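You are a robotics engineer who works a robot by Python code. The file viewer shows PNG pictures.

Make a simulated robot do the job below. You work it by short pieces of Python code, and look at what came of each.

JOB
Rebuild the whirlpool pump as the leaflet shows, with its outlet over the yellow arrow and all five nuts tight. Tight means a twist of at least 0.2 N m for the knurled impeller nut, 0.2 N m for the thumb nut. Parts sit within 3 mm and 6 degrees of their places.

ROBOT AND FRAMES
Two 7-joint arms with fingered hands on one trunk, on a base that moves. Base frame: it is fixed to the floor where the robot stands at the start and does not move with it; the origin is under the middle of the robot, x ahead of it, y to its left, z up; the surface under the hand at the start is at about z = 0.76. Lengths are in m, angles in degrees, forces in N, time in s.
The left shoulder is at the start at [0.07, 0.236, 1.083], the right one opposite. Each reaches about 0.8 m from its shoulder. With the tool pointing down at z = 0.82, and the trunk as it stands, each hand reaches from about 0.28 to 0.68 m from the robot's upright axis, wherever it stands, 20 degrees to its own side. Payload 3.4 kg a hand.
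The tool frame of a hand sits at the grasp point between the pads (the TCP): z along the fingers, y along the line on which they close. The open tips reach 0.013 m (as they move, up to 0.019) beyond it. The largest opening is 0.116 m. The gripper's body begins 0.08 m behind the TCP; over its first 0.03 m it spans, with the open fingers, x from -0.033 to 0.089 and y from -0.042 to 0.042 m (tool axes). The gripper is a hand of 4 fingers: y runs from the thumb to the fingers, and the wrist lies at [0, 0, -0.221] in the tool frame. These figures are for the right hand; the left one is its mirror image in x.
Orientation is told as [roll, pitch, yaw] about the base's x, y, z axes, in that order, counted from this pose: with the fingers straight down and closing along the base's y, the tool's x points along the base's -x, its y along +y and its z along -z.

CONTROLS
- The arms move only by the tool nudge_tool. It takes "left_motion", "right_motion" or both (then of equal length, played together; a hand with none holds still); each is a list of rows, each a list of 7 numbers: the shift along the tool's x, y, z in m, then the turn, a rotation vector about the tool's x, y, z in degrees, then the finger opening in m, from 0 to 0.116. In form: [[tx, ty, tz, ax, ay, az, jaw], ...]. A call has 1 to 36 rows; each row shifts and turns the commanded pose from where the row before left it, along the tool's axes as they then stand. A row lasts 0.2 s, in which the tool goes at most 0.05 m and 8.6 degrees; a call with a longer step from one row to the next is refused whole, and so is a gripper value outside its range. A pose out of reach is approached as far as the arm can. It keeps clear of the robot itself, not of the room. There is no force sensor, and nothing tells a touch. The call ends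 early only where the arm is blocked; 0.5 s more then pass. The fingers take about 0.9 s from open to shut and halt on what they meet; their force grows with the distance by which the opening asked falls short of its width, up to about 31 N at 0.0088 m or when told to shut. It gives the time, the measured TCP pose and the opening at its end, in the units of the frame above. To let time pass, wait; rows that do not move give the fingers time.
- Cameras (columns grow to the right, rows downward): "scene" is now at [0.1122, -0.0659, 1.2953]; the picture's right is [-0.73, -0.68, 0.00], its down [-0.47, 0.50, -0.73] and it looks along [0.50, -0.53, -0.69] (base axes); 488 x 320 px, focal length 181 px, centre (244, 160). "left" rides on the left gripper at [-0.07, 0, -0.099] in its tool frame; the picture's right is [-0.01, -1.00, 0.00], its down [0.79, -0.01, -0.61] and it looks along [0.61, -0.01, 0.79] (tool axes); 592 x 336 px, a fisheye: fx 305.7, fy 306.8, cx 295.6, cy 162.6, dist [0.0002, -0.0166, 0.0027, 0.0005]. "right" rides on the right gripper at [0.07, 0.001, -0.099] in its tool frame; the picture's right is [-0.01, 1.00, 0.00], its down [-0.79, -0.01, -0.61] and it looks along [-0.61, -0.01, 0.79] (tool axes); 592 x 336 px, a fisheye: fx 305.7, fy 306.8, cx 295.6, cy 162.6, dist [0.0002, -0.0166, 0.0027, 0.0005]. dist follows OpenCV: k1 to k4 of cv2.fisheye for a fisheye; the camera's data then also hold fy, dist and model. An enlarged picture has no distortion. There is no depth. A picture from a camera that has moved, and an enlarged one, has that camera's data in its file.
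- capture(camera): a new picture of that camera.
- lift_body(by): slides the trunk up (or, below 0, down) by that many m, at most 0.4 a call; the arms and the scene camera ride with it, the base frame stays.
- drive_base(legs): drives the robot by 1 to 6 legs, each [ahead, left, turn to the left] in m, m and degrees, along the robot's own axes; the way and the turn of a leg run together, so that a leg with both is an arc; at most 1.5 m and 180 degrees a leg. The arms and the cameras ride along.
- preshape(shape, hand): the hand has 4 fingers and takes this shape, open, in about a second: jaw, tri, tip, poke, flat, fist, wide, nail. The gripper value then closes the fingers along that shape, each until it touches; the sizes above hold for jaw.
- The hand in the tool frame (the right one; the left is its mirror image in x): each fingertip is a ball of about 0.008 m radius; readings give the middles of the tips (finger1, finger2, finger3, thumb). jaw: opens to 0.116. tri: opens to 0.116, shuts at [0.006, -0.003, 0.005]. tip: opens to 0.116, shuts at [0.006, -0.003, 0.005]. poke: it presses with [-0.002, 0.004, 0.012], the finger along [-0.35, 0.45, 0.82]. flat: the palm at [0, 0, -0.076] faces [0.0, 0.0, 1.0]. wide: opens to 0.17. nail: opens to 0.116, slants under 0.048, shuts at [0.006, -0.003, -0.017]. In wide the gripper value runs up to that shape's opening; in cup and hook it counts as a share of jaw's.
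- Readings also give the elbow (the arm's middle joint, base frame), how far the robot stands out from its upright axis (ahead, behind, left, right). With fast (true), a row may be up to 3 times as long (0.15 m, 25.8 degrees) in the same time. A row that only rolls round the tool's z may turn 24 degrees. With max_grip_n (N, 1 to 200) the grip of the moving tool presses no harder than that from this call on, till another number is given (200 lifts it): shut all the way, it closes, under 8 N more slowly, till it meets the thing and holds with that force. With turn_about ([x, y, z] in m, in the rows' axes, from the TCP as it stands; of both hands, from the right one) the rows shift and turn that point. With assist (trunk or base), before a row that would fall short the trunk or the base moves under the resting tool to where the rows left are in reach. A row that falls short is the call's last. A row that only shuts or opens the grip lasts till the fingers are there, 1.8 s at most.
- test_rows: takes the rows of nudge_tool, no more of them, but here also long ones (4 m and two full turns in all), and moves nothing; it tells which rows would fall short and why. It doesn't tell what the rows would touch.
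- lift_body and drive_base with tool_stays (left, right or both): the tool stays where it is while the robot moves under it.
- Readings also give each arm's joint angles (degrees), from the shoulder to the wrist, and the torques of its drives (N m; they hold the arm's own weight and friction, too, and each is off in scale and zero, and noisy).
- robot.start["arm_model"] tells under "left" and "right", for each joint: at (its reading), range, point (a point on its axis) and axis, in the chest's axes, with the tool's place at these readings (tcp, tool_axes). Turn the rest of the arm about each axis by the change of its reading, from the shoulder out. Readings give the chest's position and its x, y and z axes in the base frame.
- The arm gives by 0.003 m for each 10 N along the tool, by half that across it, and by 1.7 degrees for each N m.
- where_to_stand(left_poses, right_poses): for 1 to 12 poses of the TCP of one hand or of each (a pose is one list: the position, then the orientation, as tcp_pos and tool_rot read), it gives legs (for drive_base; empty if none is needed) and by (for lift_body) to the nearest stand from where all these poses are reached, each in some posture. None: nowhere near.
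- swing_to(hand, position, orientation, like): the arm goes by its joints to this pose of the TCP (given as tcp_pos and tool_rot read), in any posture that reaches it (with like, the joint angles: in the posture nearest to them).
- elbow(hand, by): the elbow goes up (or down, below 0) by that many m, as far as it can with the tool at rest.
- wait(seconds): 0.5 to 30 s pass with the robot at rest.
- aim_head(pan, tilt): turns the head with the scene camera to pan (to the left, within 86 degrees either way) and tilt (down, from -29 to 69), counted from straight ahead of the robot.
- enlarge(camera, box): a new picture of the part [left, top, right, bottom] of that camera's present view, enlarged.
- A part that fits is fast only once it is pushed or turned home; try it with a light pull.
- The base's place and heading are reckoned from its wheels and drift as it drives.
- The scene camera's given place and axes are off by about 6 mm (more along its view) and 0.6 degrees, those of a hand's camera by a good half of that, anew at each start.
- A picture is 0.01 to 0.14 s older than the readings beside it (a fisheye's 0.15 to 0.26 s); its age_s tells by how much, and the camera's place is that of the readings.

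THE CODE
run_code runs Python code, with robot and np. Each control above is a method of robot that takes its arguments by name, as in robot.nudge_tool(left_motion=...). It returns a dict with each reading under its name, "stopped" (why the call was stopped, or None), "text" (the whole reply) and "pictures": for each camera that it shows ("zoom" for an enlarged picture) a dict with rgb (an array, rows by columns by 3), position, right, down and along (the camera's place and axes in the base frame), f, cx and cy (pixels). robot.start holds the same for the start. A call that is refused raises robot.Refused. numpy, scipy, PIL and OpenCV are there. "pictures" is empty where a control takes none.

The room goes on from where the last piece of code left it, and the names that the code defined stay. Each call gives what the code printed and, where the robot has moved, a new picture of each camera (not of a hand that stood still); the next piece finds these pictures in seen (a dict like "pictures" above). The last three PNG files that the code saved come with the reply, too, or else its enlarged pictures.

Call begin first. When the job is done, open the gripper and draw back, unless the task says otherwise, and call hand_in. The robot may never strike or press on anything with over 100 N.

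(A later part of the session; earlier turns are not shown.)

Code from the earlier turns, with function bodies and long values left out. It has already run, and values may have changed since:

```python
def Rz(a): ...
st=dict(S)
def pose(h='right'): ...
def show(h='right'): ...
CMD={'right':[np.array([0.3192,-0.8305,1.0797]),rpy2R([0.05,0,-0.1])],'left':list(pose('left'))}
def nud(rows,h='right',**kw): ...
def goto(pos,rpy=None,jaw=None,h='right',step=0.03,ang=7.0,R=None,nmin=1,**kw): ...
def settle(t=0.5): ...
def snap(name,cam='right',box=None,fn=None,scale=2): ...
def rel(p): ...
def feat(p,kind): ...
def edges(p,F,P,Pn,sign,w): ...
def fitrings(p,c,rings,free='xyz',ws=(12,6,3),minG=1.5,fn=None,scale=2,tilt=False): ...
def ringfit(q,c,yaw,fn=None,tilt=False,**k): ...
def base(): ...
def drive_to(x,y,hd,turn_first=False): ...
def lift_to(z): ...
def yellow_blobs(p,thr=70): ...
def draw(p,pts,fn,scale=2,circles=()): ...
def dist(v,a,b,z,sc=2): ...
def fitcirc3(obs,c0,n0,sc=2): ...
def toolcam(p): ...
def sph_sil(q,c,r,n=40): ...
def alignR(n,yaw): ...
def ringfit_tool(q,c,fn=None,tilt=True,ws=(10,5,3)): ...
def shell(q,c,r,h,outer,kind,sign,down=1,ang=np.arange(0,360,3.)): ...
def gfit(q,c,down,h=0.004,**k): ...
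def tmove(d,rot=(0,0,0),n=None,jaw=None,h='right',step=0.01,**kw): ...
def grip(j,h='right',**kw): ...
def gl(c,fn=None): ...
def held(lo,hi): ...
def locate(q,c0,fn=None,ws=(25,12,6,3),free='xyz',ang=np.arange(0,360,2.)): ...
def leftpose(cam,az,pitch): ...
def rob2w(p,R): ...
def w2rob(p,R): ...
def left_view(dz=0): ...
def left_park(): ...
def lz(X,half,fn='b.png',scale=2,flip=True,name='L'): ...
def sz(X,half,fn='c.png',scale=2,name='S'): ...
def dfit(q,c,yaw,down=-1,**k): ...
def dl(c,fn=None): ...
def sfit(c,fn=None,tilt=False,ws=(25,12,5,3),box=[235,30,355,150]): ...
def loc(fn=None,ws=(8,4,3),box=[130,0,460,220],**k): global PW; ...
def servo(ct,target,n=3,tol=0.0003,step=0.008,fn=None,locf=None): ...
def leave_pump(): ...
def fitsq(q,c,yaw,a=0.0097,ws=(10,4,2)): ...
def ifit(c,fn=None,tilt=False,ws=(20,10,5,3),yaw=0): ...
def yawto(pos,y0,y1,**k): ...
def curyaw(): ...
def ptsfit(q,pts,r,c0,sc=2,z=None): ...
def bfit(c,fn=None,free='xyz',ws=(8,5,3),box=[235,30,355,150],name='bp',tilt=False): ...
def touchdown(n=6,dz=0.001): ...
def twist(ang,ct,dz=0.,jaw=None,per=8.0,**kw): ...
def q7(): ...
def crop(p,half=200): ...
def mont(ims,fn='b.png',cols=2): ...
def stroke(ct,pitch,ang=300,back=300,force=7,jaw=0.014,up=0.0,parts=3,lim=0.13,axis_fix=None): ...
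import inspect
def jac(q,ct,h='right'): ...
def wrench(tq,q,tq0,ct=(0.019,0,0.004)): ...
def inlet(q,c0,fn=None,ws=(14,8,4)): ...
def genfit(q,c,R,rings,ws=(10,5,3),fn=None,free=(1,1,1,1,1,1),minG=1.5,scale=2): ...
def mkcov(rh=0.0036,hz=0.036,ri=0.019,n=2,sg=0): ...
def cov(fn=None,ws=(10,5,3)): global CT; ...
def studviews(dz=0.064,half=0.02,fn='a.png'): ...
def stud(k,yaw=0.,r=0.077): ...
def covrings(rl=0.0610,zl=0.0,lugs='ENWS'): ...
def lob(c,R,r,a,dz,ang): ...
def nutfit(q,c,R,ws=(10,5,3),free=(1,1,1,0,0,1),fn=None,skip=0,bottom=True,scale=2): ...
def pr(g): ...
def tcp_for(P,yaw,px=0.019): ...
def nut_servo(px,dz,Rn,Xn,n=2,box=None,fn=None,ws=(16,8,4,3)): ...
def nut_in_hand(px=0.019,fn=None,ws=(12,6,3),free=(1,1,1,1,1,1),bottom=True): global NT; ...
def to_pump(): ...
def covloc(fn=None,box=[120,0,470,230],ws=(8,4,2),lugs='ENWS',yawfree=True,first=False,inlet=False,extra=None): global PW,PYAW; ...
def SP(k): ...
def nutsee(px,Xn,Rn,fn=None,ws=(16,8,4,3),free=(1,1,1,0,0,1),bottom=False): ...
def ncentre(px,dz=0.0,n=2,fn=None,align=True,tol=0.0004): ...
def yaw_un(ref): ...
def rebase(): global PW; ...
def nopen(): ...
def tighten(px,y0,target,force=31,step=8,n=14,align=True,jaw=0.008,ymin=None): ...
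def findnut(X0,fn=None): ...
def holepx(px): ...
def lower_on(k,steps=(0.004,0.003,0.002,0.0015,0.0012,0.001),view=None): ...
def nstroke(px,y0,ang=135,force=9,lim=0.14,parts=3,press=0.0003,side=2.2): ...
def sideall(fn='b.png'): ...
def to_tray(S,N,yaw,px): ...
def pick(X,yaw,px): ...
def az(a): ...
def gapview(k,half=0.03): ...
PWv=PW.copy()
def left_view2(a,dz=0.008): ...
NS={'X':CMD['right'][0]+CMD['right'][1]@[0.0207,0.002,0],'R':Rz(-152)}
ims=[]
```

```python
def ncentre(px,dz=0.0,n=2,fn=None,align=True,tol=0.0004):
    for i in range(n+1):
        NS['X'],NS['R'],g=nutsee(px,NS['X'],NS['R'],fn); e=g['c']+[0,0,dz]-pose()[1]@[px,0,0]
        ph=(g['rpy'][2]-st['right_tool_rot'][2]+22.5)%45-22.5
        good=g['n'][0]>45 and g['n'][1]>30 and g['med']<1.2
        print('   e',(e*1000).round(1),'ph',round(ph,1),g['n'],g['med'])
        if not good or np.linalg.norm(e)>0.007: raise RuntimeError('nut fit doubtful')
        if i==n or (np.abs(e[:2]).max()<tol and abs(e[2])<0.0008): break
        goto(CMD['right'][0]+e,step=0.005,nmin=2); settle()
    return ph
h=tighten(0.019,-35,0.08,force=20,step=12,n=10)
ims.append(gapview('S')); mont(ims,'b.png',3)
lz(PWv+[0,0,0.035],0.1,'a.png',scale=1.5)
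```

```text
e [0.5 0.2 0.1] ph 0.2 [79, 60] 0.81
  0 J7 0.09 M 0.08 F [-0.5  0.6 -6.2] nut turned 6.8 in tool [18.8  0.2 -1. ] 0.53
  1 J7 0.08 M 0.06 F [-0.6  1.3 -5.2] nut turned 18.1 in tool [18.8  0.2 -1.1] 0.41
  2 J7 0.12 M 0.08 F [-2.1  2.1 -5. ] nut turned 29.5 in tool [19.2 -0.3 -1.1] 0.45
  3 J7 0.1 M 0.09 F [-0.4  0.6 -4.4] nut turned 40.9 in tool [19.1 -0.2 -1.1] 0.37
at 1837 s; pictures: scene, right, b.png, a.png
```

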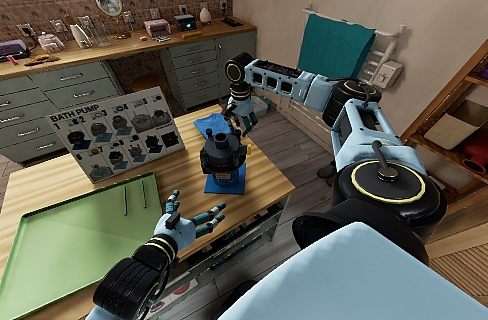

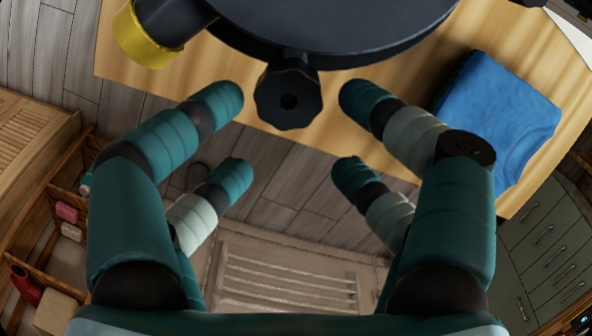

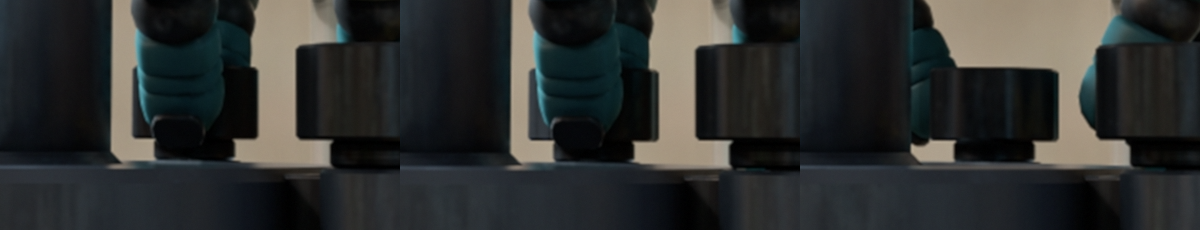

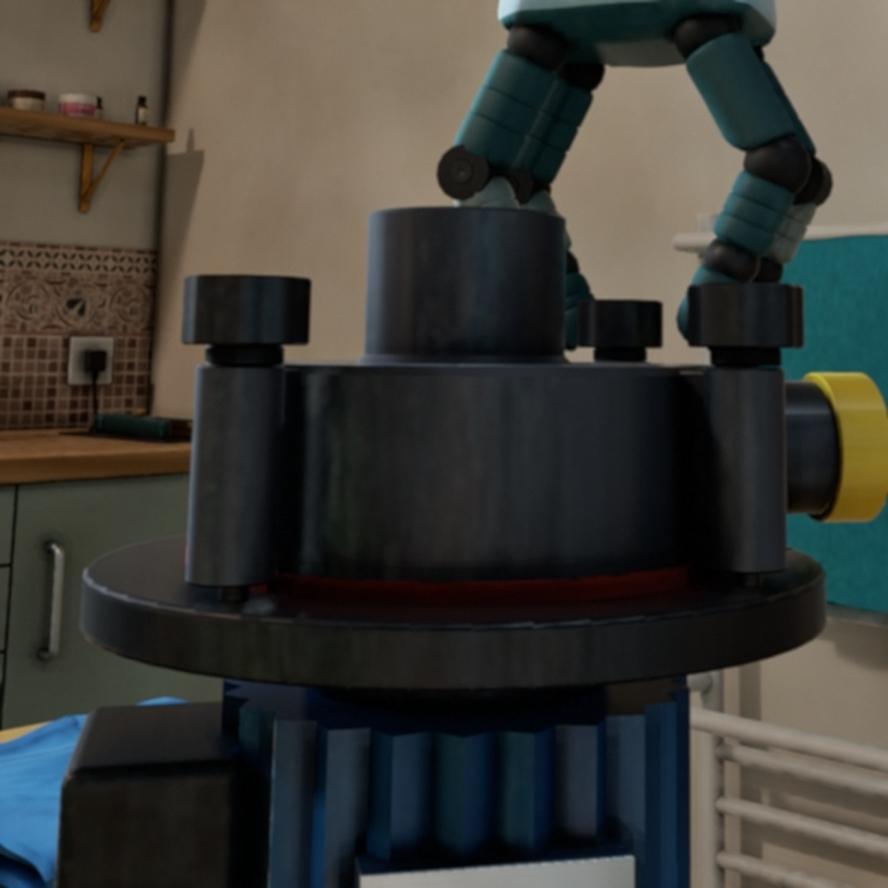

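```python
CFG={'E':(0.019,-6.5),'W':(-0.019,-6.5),'N':(-0.019,-96.5),'S':(0.019,-96.5)}
def go_nut(k,fn=None):
    px,ym=CFG[k]; nopen()
    goto(CMD['right'][0]*[1,1,0]+[0,0,1.045],step=0.012)
    Xn=PWv+stud(k,1.0)+[0,0,0.0645]; y=ym+30
    yawto(tcp_for(Xn,y,px)*[1,1,0]+[0,0,1.045],yaw_un(-50),y)
    goto(tcp_for(Xn,y,px)+[0,0,0.022],y,step=0.012); settle()
    q=rel(snap('nn',box=[225,85,365,225] if px<0 else [225,10,365,150])); c0=Xn-CMD['right'][0]; gs=[]
    for ph in (-15,0,15):
        for d in ([0,0,0],[0.002,0,0],[-0.002,0,0],[0,0.002,0],[0,-0.002,0]):
            try: gs.append(nutfit(q,c0+d,Rz(y+ph),ws=(20,10,5,3),bottom=False))
            except Exception: pass
    gs=[g for g in gs if np.linalg.norm(g['c']-c0)<0.007]
    g=min(gs,key=lambda g:(g['med']+0.3)/sum(g['n'])**2); g=nutfit(q,g['c'],g['R'],ws=(4,3),bottom=False,fn=fn); pr(g); print('  vs expected',((g['c']-c0)*1000).round(1))
    assert g['med']<1.2 and g['n'][0]>50 and g['n'][1]>35
    NS['X']=g['c']+CMD['right'][0]; NS['R']=g['R']
    goto(tcp_for(NS['X'],y,px)+[0,0,0.001],step=0.007); settle()
def tighten(k,target,force=31,step=8,jaw=0.008,over=0.07):
    px,ym=CFG[k]; nopen()
    ph=ncentre(px,dz=-0.0005,n=1,tol=0.0006)
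    y=yaw_un(ym)+ph; y+=45*np.floor((ym+72-y)/45)          # groove-aligned start, at most 72 degrees from the middle
    twist(-(y-yaw_un(ym)),[px,0]); settle(); ph=ncentre(px,dz=-0.0005,n=2,tol=0.0005)
    a0=nutsee(px,NS['X'],NS['R'])[2]['rpy'][2]; tq0=np.array(st['right_joint torques']); tq0[4:]=0
    nud([[0,0,0,0,0,0,jaw]],max_grip_n=force); settle(1.2); hist=[]; why='range'
    for i in range(int((y-(ym-70))/step)):
        r=twist(step,[px,0],dz=0.001*step/360,per=4); settle(); tq=st['right_joint torques']
        w=wrench(tq,st['right_joint angles'],tq0,(px,0,0.004)); hist.append(round(w[5],2))
        q=rel(snap('nn',box=[235,35,355,155] if px>0 else [235,115,355,235]))
        g=nutfit(q,NS['X']-CMD['right'][0],Rz(-step*0.6)@NS['R'],ws=(12,6,3),bottom=False,skip=15); NS['R']=g['R']
        print(' ',k,i,'J7',tq[6],'M',round(w[5],2),'F',w[:3].round(1),'nut turned',round((a0-g['rpy'][2]+180)%360-180,1),'of',(i+1)*step,'in tool',(pose()[1].T@g['c']*1000).round(1),g['med'])
        if (len(hist)>1 and min(hist[-2:])>=target) or w[5]>target+over: why='target'; break
        if np.hypot(*w[:2])>10 or r.get('stopped'): why='side load'; break
    nopen(); print(k,why); return why
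go_nut('N','a.png')
w=tighten('N',0.09,force=20,step=12)
```

```text
{'c': array([ 0.0066, -0.0215, -0.0244]), 'rpy': array([  0.  ,   0.  , -33.05]), 'n': [81, 59], 'med': 0.49}
  vs expected [-1.  -4.1 -2.4]
   e [-0.1 -0.4 -0.8] ph -10.9 [81, 59] 0.42
   e [-0.6 -0.1  0. ] ph -11.0 [81, 60] 0.29
   e [1.2 1.5 0.4] ph -0.3 [79, 59] 0.53
   e [-0.2 -0.7  0.2] ph -0.2 [78, 60] 0.49
   e [ 0.3  0.1 -0.1] ph -0.1 [78, 60] 0.43
  N 0 J7 0.07 M 0.09 F [ 0.9  1.1 -3.8] nut turned 8.1 of 12 in tool [-18.4  -0.1  -1.2] 0.55
  N 1 J7 0.08 M 0.1 F [-0.9  1.1 -2.5] nut turned 16.9 of 24 in tool [-18.9  -0.2  -1.1] 0.51
N target
at 1862 s; pictures: scene, right, a.png
```

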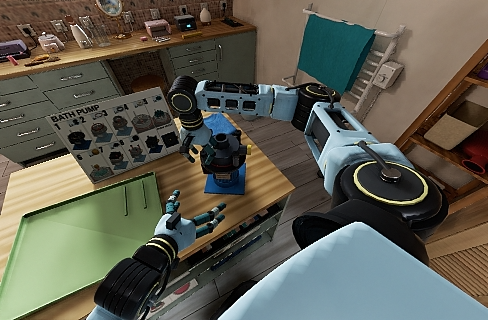

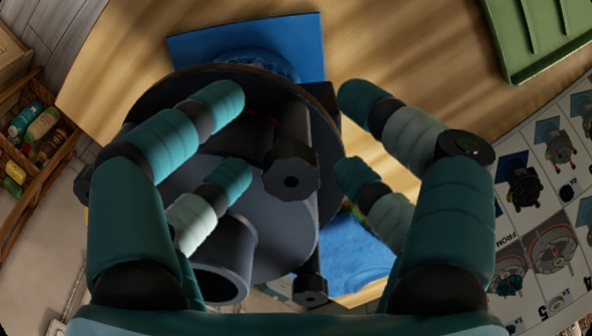

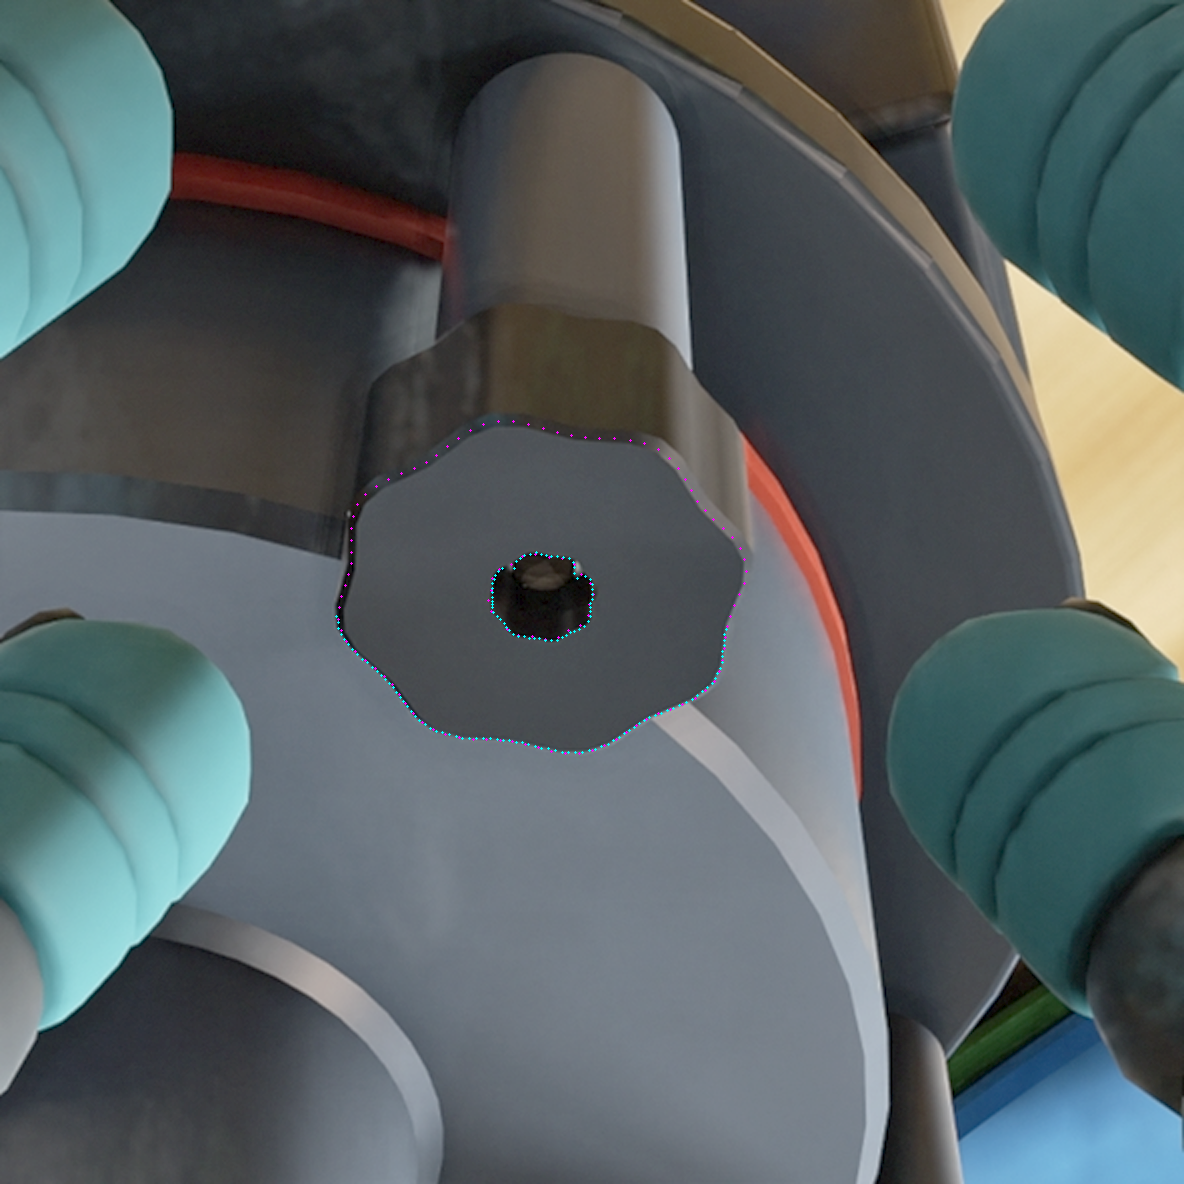

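```python
PWv=PWv+[-0.0005,-0.002,-0.001]
go_nut('E','a.png')
for j in range(3):
    if tighten('E',0.1,force=20,step=12)=='target': break
go_nut('W','c.png')
for j in range(3):
    if tighten('W',0.1,force=20,step=12)=='target': break
lz(PWv+[0,0,0.035],0.1,'b.png',scale=1.5)
```

```text
{'c': array([-0.0173, -0.0039, -0.0207]), 'rpy': array([ 0.  ,  0.  , 23.23]), 'n': [81, 58], 'med': 0.26}
  vs expected [0.1 3.6 1.3]
   e [-0.4 -0.2 -0.8] ph -0.2 [81, 56] 0.32
   e [-0.4 -0.2 -1.1] ph -0.1 [81, 57] 0.28
   e [-0.4 -0.2 -1.1] ph -0.0 [81, 57] 0.28
   e [ 0.3 -0.5  0.8] ph -0.2 [81, 59] 0.38
   e [ 0.5  0.5 -0.3] ph -0.1 [81, 58] 0.47
  E 0 J7 0.01 M 0.0 F [-2.5  0.3 -0.3] nut turned 6.9 of 12 in tool [18.9  0.5 -0.9] 0.46
  E 1 J7 0.09 M 0.08 F [-2.8  0.6 -0.8] nut turned 16.7 of 24 in tool [18.7  0.5 -0.9] 0.49
  E 2 J7 0.1 M 0.06 F [-2.2  2.  -1.8] nut turned 27.6 of 36 in tool [18.6  0.3 -0.7] 0.49
  E 3 J7 0.12 M 0.09 F [-2.2  1.8 -1.5] nut turned 38.8 of 48 in tool [18.7  0.1 -1. ] 0.53
  E 4 J7 0.14 M 0.1 F [-2.9  1.9 -1.6] nut turned 53.0 of 60 in tool [18.6 -0.1  0.1] 1.01
  E 5 J7 0.21 M 0.15 F [-2.6  3.2 -2.2] nut turned 60.9 of 72 in tool [18.4 -0.2  0.7] 0.5
E target
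{'c': array([ 0.0183,  0.0063, -0.0197]), 'rpy': array([ 0.  ,  0.  , 43.28]), 'n': [57, 60], 'med': 0.25}
  vs expected [ 0.8 -1.3  2.3]
   e [-0.   0.6 -2.7] ph 20.2 [42, 60] 0.43
Traceback (most recent call last):
  File "code157", line 8, in <module>
    if tighten('W',0.1,force=20,step=12)=='target': break
       ~~~~~~~^^^^^^^^^^^^^^^^^^^^^^^^^^
  File "code156", line 21, in tighten
    ph=ncentre(px,dz=-0.0005,n=1,tol=0.0006)
  File "code155", line 8, in ncentre
    if not good or np.linalg.norm(e)>0.007: raise RuntimeError('nut fit doubtful')
                                            ^^^^^^^^^^^^^^^^^^^^^^^^^^^^^^^^^^^^^^
RuntimeError: nut fit doubtful
at 1896 s; pictures: scene, right, a.png, c.png
```

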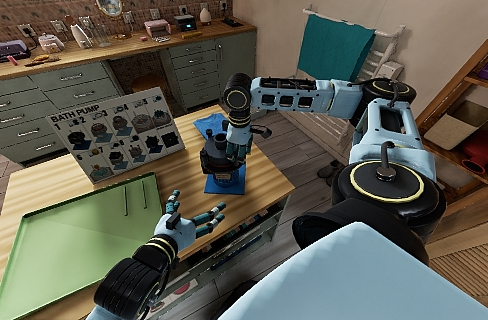

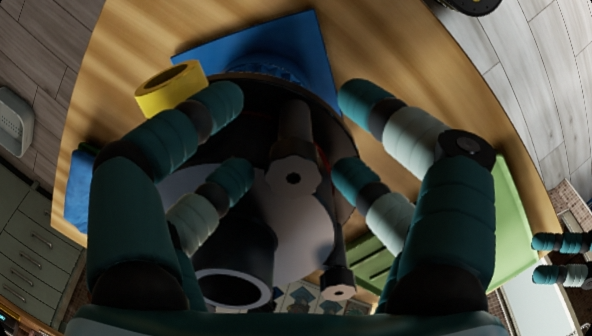

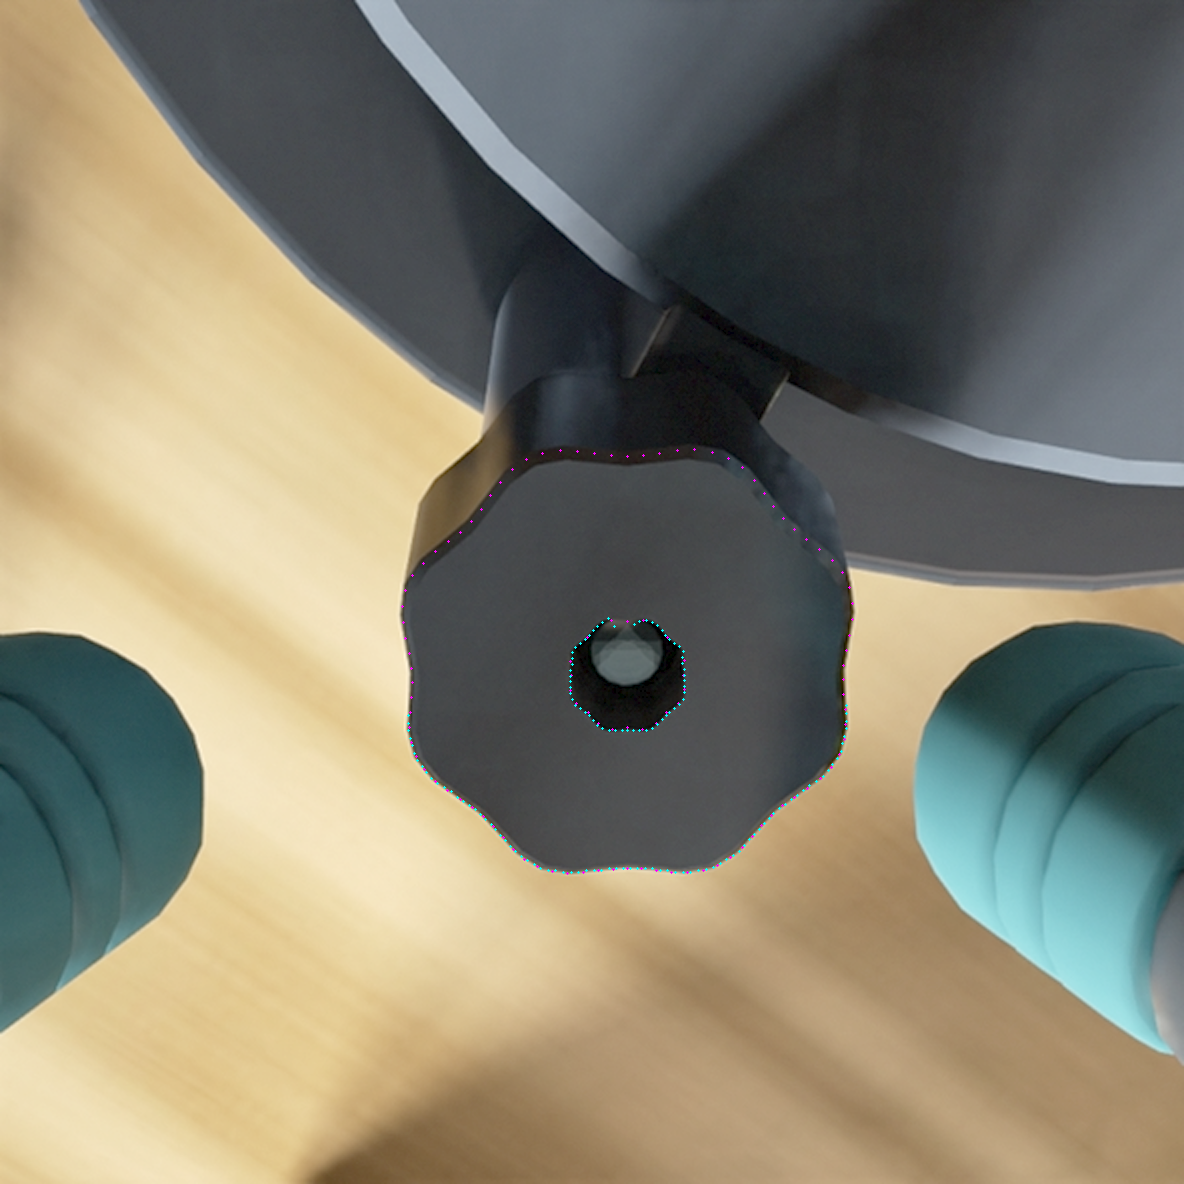

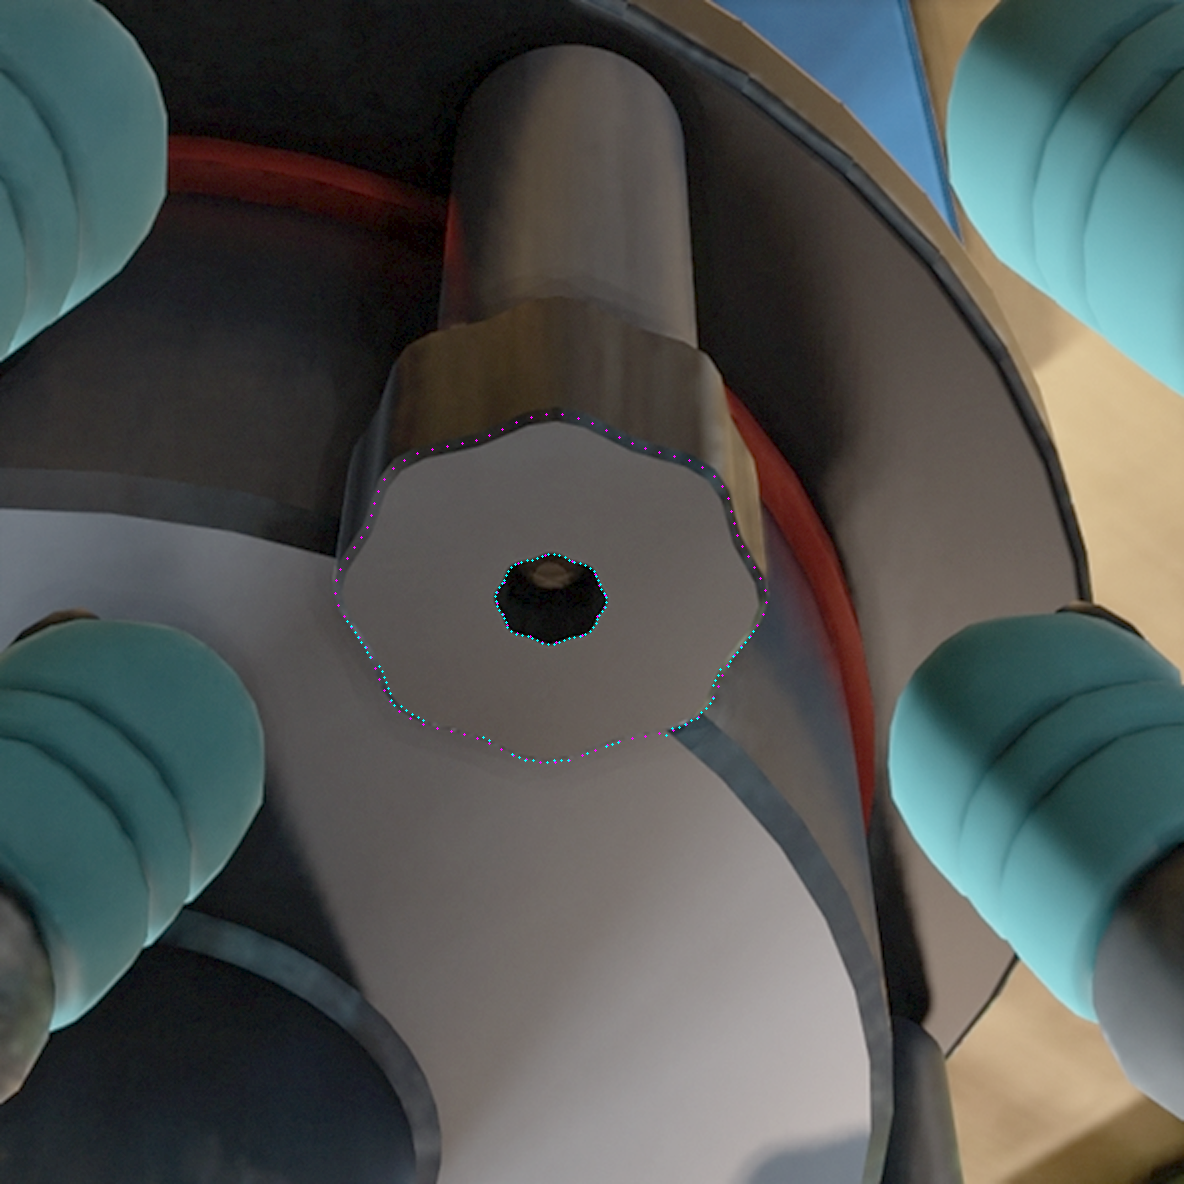

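```python
exec(inspect.getsource(ncentre).replace("g['n'][0]>45","g['n'][0]>30"))
for j in range(3):
    if tighten('W',0.12,force=22,step=12)=='target': break
lz(PWv+[0,0,0.035],0.1,'b.png',scale=1.5)
```

```text
e [-0.   0.6 -2.7] ph 20.3 [42, 60] 0.44
   e [ 0.4 -0.1  0.1] ph 20.6 [41, 60] 0.45
   e [-0.3 -0.1  0.9] ph -1.1 [77, 60] 0.28
   e [ 0.  -0.3 -0.4] ph -1.5 [80, 60] 0.27
  W 0 J7 -0.01 M -0.0 F [ 4.   0.3 -0.1] nut turned 10.2 of 12 in tool [-18.1  -0.   -0.9] 0.27
  W 1 J7 -0.03 M -0.03 F [ 3.7 -0.1  0.9] nut turned 21.7 of 24 in tool [-18.4   0.1  -0.6] 0.41
  W 2 J7 0.03 M 0.03 F [2.8 0.  0.3] nut turned 33.7 of 36 in tool [-17.8   0.   -1. ] 0.43
  W 3 J7 0.01 M 0.01 F [ 5.5 -0.2 -0.1] nut turned 46.3 of 48 in tool [-17.9   0.   -1.2] 0.28
  W 4 J7 0.02 M 0.04 F [4.6 1.  0.2] nut turned 58.8 of 60 in tool [-18.   -0.   -0.9] 0.53
  W 5 J7 0.01 M 0.02 F [ 6.1  0.4 -0.1] nut turned 69.3 of 72 in tool [-18.    0.   -0.9] 0.5
  W 6 J7 0.01 M 0.03 F [4.3 0.6 0.3] nut turned 82.2 of 84 in tool [-18.   -0.   -0.9] 0.58
  W 7 J7 0.04 M 0.03 F [ 4.1 -0.7 -1. ] nut turned 94.1 of 96 in tool [-18.2   0.   -0.4] 0.68
  W 8 J7 0.04 M 0.03 F [ 7.1 -0.7 -1.9] nut turned 106.8 of 108 in tool [-18.5   0.1  -0.2] 0.63
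  W 9 J7 0.04 M 0.03 F [ 5.7 -0.9 -1.5] nut turned 115.7 of 120 in tool [-18.1   0.1  -0.5] 0.57
W range
   e [ 0.5 -1.5 -0.4] ph 1.3 [72, 60] 0.47
   e [-0.5 -0.6  0.2] ph 2.5 [69, 60] 0.5
   e [-0.8  1.4 -0.1] ph -1.1 [80, 53] 0.49
   e [ 0.3  0.2 -0.5] ph -1.4 [78, 50] 0.43
  W 0 J7 0.04 M 0.06 F [ 3.1  0.9 -0.7] nut turned 10.3 of 12 in tool [-18.6   0.2  -0.8] 0.42
  W 1 J7 0.02 M 0.04 F [ 2.7  1.1 -0.4] nut turned 19.2 of 24 in tool [-19.2   0.3  -0.9] 0.38
  W 2 J7 0.07 M 0.1 F [ 2.1  1.3 -0.5] nut turned 29.3 of 36 in tool [-19.3   0.2  -0.9] 0.49
  W 3 J7 0.06 M 0.1 F [2.9 2.  0.3] nut turned 41.0 of 48 in tool [-19.2   0.2  -1.2] 0.52
  W 4 J7 0.04 M 0.08 F [ 1.7  1.9 -0.3] nut turned 51.7 of 60 in tool [-19.1   0.1  -1.1] 0.46
  W 5 J7 0.09 M 0.11 F [2.1 0.7 0.3] nut turned 62.3 of 72 in tool [-19.4   0.2  -1.1] 0.48
  W 6 J7 0.14 M 0.16 F [3.2 0.7 0. ] nut turned 72.9 of 84 in tool [-20.    0.3  -0.8] 0.57
  W 7 J7 0.18 M 0.17 F [ 0.9 -0.3 -2.7] nut turned 82.7 of 96 in tool [-19.7   0.3  -0.8] 0.66
W target
at 1958 s; pictures: scene, right, b.png
```

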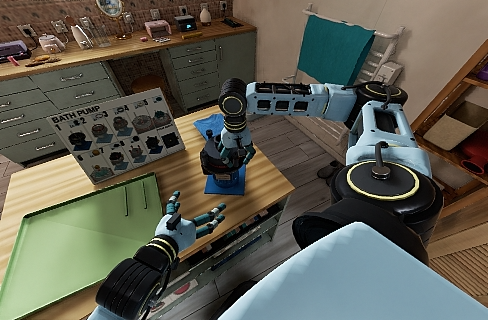

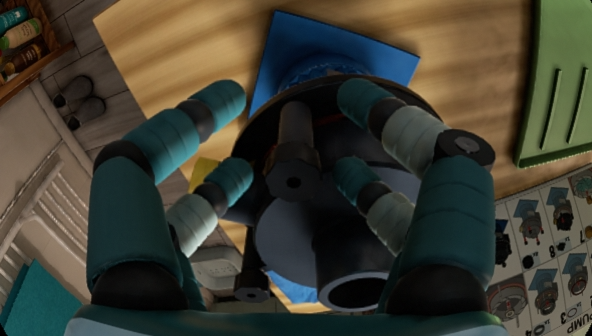

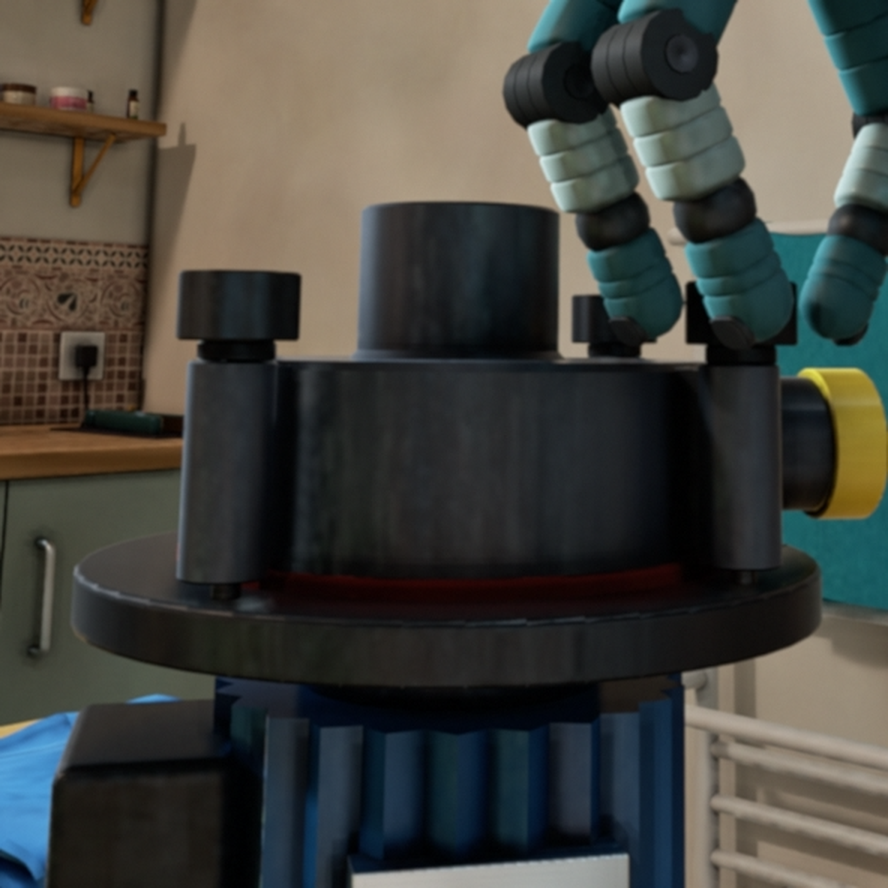

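```python
exec(inspect.getsource(go_nut).replace("g['n'][0]>50","g['n'][0]>35"))
PWv=PWv+[0.0003,0.001,0.001]
for k in 'SN':
    go_nut(k)
    for j in range(3):
        if tighten(k,0.3,force=200,step=10,jaw=0.0)=='target': break
lz(PWv+[0,0,0.035],0.1,'b.png',scale=1.5)
```

```text
{'c': array([-0.0063,  0.0162, -0.0208]), 'rpy': array([  0.  ,   0.  , -74.04]), 'n': [79, 59], 'med': 0.35}
  vs expected [ 1.3 -1.3  1.2]
   e [-0.3 -0.  -1.8] ph -7.4 [81, 60] 0.28
   e [0.  0.6 0.3] ph -7.3 [81, 60] 0.47
   e [ 0.5  0.3 -1.3] ph -0.4 [79, 60] 0.63
   e [0.3 0.  0.6] ph -0.4 [79, 57] 0.54
  S 0 J7 0.1 M 0.08 F [ 2.2  0.8 -2.6] nut turned 7.0 of 10 in tool [19.9  0.3 -3.1] 0.54
  S 1 J7 0.16 M 0.11 F [ 0.9  2.7 -2.9] nut turned 16.9 of 20 in tool [20.1  0.1 -3. ] 0.45
  S 2 J7 0.06 M 0.02 F [ 0.2  1.9 -2.5] nut turned 26.5 of 30 in tool [20.  0. -3.] 0.39
  S 3 J7 0.13 M 0.09 F [ 0.7  2.1 -2.6] nut turned 35.2 of 40 in tool [20.2  0.1 -3.1] 0.44
  S 4 J7 0.24 M 0.17 F [ 1.2  4.  -2.5] nut turned 44.8 of 50 in tool [20.3 -0.1 -3.1] 0.42
  S 5 J7 0.2 M 0.13 F [ 0.   3.3 -2.5] nut turned 50.0 of 60 in tool [19.5 -0.3 -3.1] 0.43
  S 6 J7 0.22 M 0.17 F [-0.5  2.6 -2.3] nut turned 59.1 of 70 in tool [19.5 -0.3 -3.1] 0.43
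  S 7 J7 0.3 M 0.23 F [ 1.3  3.7 -2.8] nut turned 67.1 of 80 in tool [19.3 -0.5 -3. ] 0.33
  S 8 J7 0.32 M 0.28 F [ 1.3  2.3 -2.4] nut turned 75.5 of 90 in tool [19.  -0.7 -2.8] 0.33
  S 9 J7 0.26 M 0.23 F [ 1.   1.6 -2.5] nut turned 84.3 of 100 in tool [19.1 -0.6 -2.7] 0.38
  S 10 J7 0.36 M 0.3 F [ 2.8  2.9 -2.8] nut turned 93.9 of 110 in tool [19.  -0.8 -2.7] 0.41
  S 11 J7 0.36 M 0.32 F [ 1.8  2.  -3.2] nut turned 101.9 of 120 in tool [18.8 -0.7 -2.9] 0.38
S target
{'c': array([ 0.0056, -0.0187, -0.0239]), 'rpy': array([  0.  ,   0.  , -48.92]), 'n': [81, 54], 'med': 0.45}
  vs expected [-1.9 -1.3 -1.9]
   e [ 0.3 -0.3 -0.7] ph 17.6 [81, 58] 0.48
   e [ 0.5  0.5 -0.4] ph 0.1 [81, 58] 0.5
  N 0 J7 0.07 M 0.09 F [-0.8  1.  -1.2] nut turned 3.0 of 10 in tool [-19.4   0.3  -0.1] 0.47
  N 1 J7 0.12 M 0.17 F [-1.6  2.5 -1. ] nut turned 12.4 of 20 in tool [-19.2   0.1  -0.3] 0.57
  N 2 J7 0.13 M 0.18 F [-1.6  2.8 -2.1] nut turned 22.0 of 30 in tool [-19.4   0.   -0. ] 0.51
  N 3 J7 0.17 M 0.21 F [-0.3  2.2 -1.7] nut turned 31.1 of 40 in tool [-19.5   0.   -0. ] 0.49
  N 4 J7 0.14 M 0.22 F [ 0.2  4.2 -2. ] nut turned 40.0 of 50 in tool [-20.7  -0.1   1.3] 0.28
  N 5 J7 0.21 M 0.26 F [ 1.4  2.6 -1.2] nut turned 48.4 of 60 in tool [-19.6  -0.1  -0.2] 0.54
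  N 6 J7 0.19 M 0.25 F [ 1.2  3.5 -3.3] nut turned 56.4 of 70 in tool [-19.7  -0.    0. ] 0.44
  N 7 J7 0.23 M 0.29 F [ 1.2  3.6 -3. ] nut turned 64.9 of 80 in tool [-19.7  -0.   -0.2] 0.38
  N 8 J7 0.23 M 0.29 F [ 2.1  3.5 -1.5] nut turned 73.5 of 90 in tool [-19.4  -0.1  -0.9] 0.64
  N 9 J7 0.28 M 0.34 F [ 2.6  3.4 -2.3] nut turned 81.5 of 100 in tool [-19.3  -0.   -1.4] 0.43
  N 10 J7 0.18 M 0.21 F [-3.5  1.7 -2.4] nut turned 101.1 of 110 in tool [-17.   -0.1  -3.8] 1.15
N range
   e [-3.6  0.2 -1.8] ph -19.5 [78, 47] 0.49
   e [ 0.7 -0.5  0.2] ph -19.5 [77, 44] 0.44
   e [3.1 0.3 1.5] ph 0.8 [81, 59] 0.5
   e [-0.  -0.1  0.2] ph 0.8 [80, 60] 0.49
  N 0 J7 0.17 M 0.2 F [-0.1  1.5 -0.6] nut turned 0.6 of 10 in tool [-19.   -0.1  -1. ] 0.58
  N 1 J7 0.32 M 0.34 F [ 0.3  0.8 -0.7] nut turned 2.5 of 20 in tool [-19.8  -0.2  -0.5] 0.59
  N 2 J7 0.23 M 0.22 F [ 5.8 -0.4 -0.8] nut turned 5.3 of 30 in tool [-17.9  -0.2  -0.5] 0.51
  N 3 J7 0.21 M 0.21 F [ 4.   0.1 -0.7] nut turned 4.7 of 40 in tool [-18.7  -0.3  -0.7] 0.44
  N 4 J7 0.17 M 0.19 F [ 7.7  1.2 -1.1] nut turned 5.1 of 50 in tool [-19.   -0.3   0.9] 0.36
DEVIATION [-0.0014 -0.0049 -0.0014  0.0452  0.1948  0.52  ] ["right joints allow a turn about the tool's z of: [120.0, -220.0]"]
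  N 5 J7 0.26 M 0.27 F [12.2  0.8 -2.6] nut turned -12.9 of 60 in tool [-21.6  -1.1   3.8] 0.42
N side load
   e [-0.5  0.6  1.8] ph 17.9 [40, 54] 0.77
   e [-0.2 -1.8 -2.6] ph 10.0 [81, 51] 0.42
   e [ 0.9 -0.6 -1.5] ph 0.1 [81, 59] 0.45
   e [ 0.3 -0.5 -0.2] ph 0.2 [81, 59] 0.48
  N 0 J7 0.21 M 0.24 F [-0.7  1.5 -0.6] nut turned 0.4 of 10 in tool [-20.2  -0.3  -0.2] 0.51
  N 1 J7 0.11 M 0.11 F [ 5.3  0.  -0.7] nut turned 1.4 of 20 in tool [-18.3  -0.4  -0.1] 0.52
  N 2 J7 0.3 M 0.33 F [10.7  1.6 -2.2] nut turned -1.4 of 30 in tool [-20.1   0.    1.1] 1.01
N side load
at 2080 s; pictures: scene, right, b.png
```

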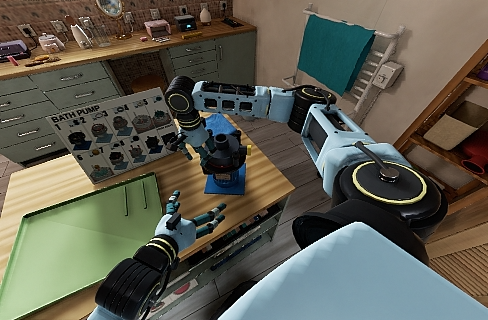

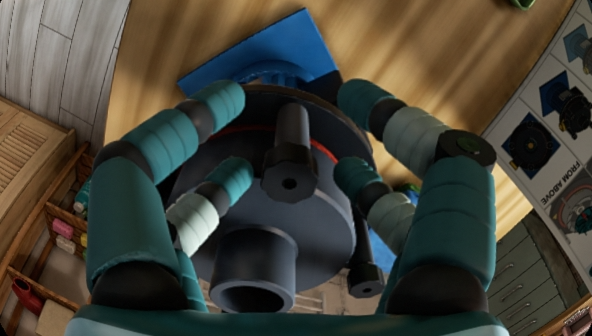

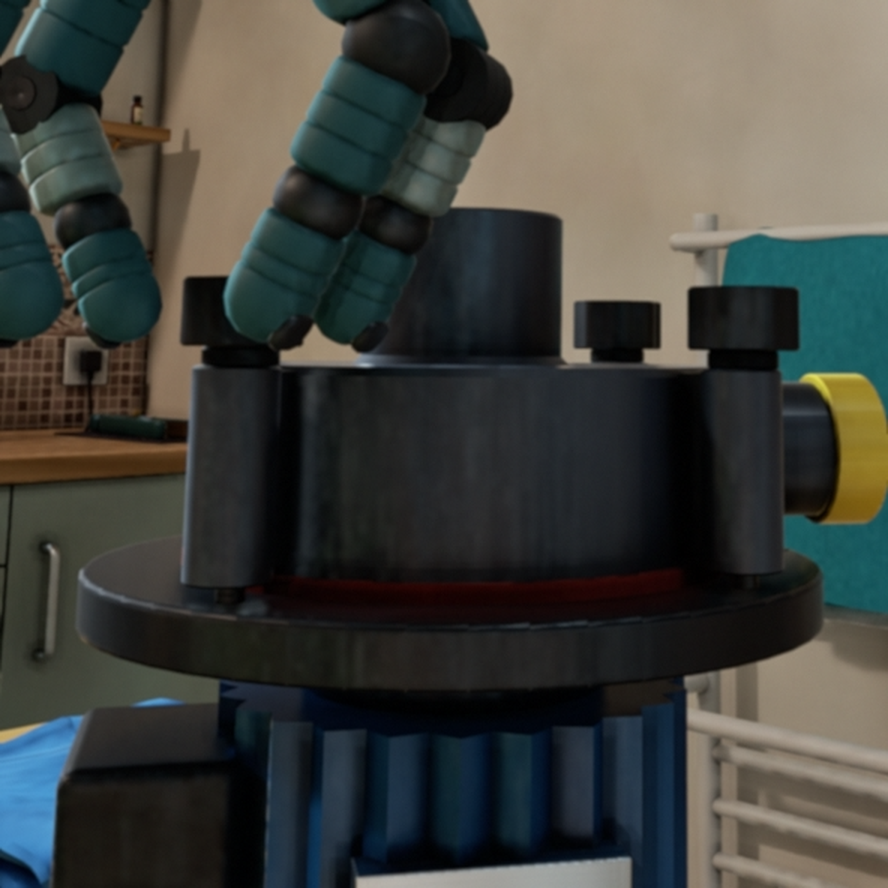

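```python
s=inspect.getsource(tighten).replace("        if np.hypot(*w[:2])>10","        if max(hist)>0.27 and hist[-1]<max(hist)-0.09: why='stall'; break\n        if np.hypot(*w[:2])>9")
exec(s)
for k in 'EW':
    go_nut(k)
    for j in range(2):
        if tighten(k,0.3,force=200,step=10,jaw=0.0) in('target','stall'): break
lz(PWv+[0,0,0.035],0.1,'b.png',scale=1.5)
```

```text
{'c': array([-0.0179, -0.0062, -0.0223]), 'rpy': array([0.  , 0.  , 7.72]), 'n': [81, 59], 'med': 0.25}
  vs expected [-0.5  1.4 -0.3]
   e [ 0.8 -0.9 -1.4] ph -15.6 [81, 56] 0.29
   e [-0.5  0.2 -0.3] ph -15.6 [81, 54] 0.43
   e [-0.2  0.9 -0.7] ph -0.6 [81, 56] 0.52
   e [0.  0.1 0.5] ph -0.5 [81, 57] 0.5
  E 0 J7 0.11 M 0.12 F [-0.9 -0.7 -4.2] nut turned 1.2 of 10 in tool [19.2  0.2 -1.5] 0.45
  E 1 J7 0.21 M 0.18 F [-1.1  1.4 -2.6] nut turned 10.3 of 20 in tool [19.3  0.  -1.8] 0.33
  E 2 J7 0.21 M 0.18 F [-1.9  1.3 -2.4] nut turned 19.2 of 30 in tool [18.2 -0.2  0.2] 0.66
  E 3 J7 0.24 M 0.2 F [ 0.6  2.1 -1.7] nut turned 27.5 of 40 in tool [19.1 -0.1 -1.6] 0.5
  E 4 J7 0.28 M 0.24 F [-0.5  1.9 -2.3] nut turned 36.0 of 50 in tool [19.3 -0.2 -1.7] 0.46
  E 5 J7 0.29 M 0.26 F [-0.5  1.4 -4.4] nut turned 44.3 of 60 in tool [19.6 -0.3 -1.2] 0.59
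  E 6 J7 0.13 M 0.12 F [ 5.5  0.4 -4.3] nut turned 29.4 of 70 in tool [ 27.9   0.8 -19.5] 0.71
DEVIATION [ 0.0047 -0.0029 -0.0013  0.0885 -0.4921  0.761 ] ["right joints allow a turn about the tool's z of: [220.0, -120.0]"]
  E 7 J7 0.19 M 0.18 F [ 9.6  0.3 -2.8] nut turned 41.2 of 80 in tool [18.3 -0.2  1.2] 0.68
E side load
   e [-1.  -0.9  0.1] ph -15.2 [66, 60] 0.34
   e [0.7 0.1 0.3] ph -15.4 [67, 60] 0.43
   e [ 0.6 -0.  -0. ] ph 0.2 [81, 53] 0.29
   e [ 0.6 -0.1  0. ] ph 0.2 [81, 53] 0.28
   e [-0.   0.2 -0.1] ph 0.3 [81, 54] 0.31
  E 0 J7 0.14 M 0.14 F [ 0.  -0.1 -0.7] nut turned 0.4 of 10 in tool [19.1  0.2 -1.4] 0.41
  E 1 J7 0.33 M 0.35 F [-1.1 -1.1 -0.3] nut turned 3.3 of 20 in tool [18.8  0.2 -1.3] 0.51
  E 2 J7 0.12 M 0.1 F [ 3.1  0.5 -0.5] nut turned 10.9 of 30 in tool [20.9  0.1 -1.4] 0.55
E stall
{'c': array([ 0.0188,  0.0071, -0.0248]), 'rpy': array([ 0.  ,  0.  , 23.93]), 'n': [56, 60], 'med': 0.5}
  vs expected [ 1.4 -0.5 -2.8]
   e [ 0.4 -0.6 -2. ] ph 0.5 [51, 60] 0.42
   e [ 0.  -0.1 -0.1] ph 0.3 [49, 60] 0.35
   e [-0.1 -0.2  0. ] ph 0.3 [49, 60] 0.47
  W 0 J7 0.12 M 0.16 F [ 4.4  2.5 -2.6] nut turned 5.5 of 10 in tool [-17.4   0.3  -2. ] 0.62
  W 1 J7 0.17 M 0.19 F [ 4.   1.2 -0.9] nut turned 14.7 of 20 in tool [-17.    0.2  -2.6] 0.49
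  W 2 J7 0.2 M 0.23 F [ 4.6  1.8 -0.7] nut turned 24.2 of 30 in tool [-16.8   0.2  -2.6] 0.47
  W 3 J7 0.22 M 0.26 F [ 5.4  2.4 -1.4] nut turned 33.9 of 40 in tool [-16.7   0.2  -2.5] 0.54
  W 4 J7 0.2 M 0.27 F [ 2.4  3.7 -0.6] nut turned 36.6 of 50 in tool [-18.2   0.   -2.7] 0.6
  W 5 J7 0.25 M 0.31 F [ 2.3  3.1 -0.7] nut turned 43.9 of 60 in tool [-18.5   0.   -2.6] 0.58
  W 6 J7 0.27 M 0.33 F [ 1.6  3.1 -0.5] nut turned 53.7 of 70 in tool [-18.5  -0.   -2.5] 0.7
W target
at 2151 s; pictures: scene, right, b.png
```

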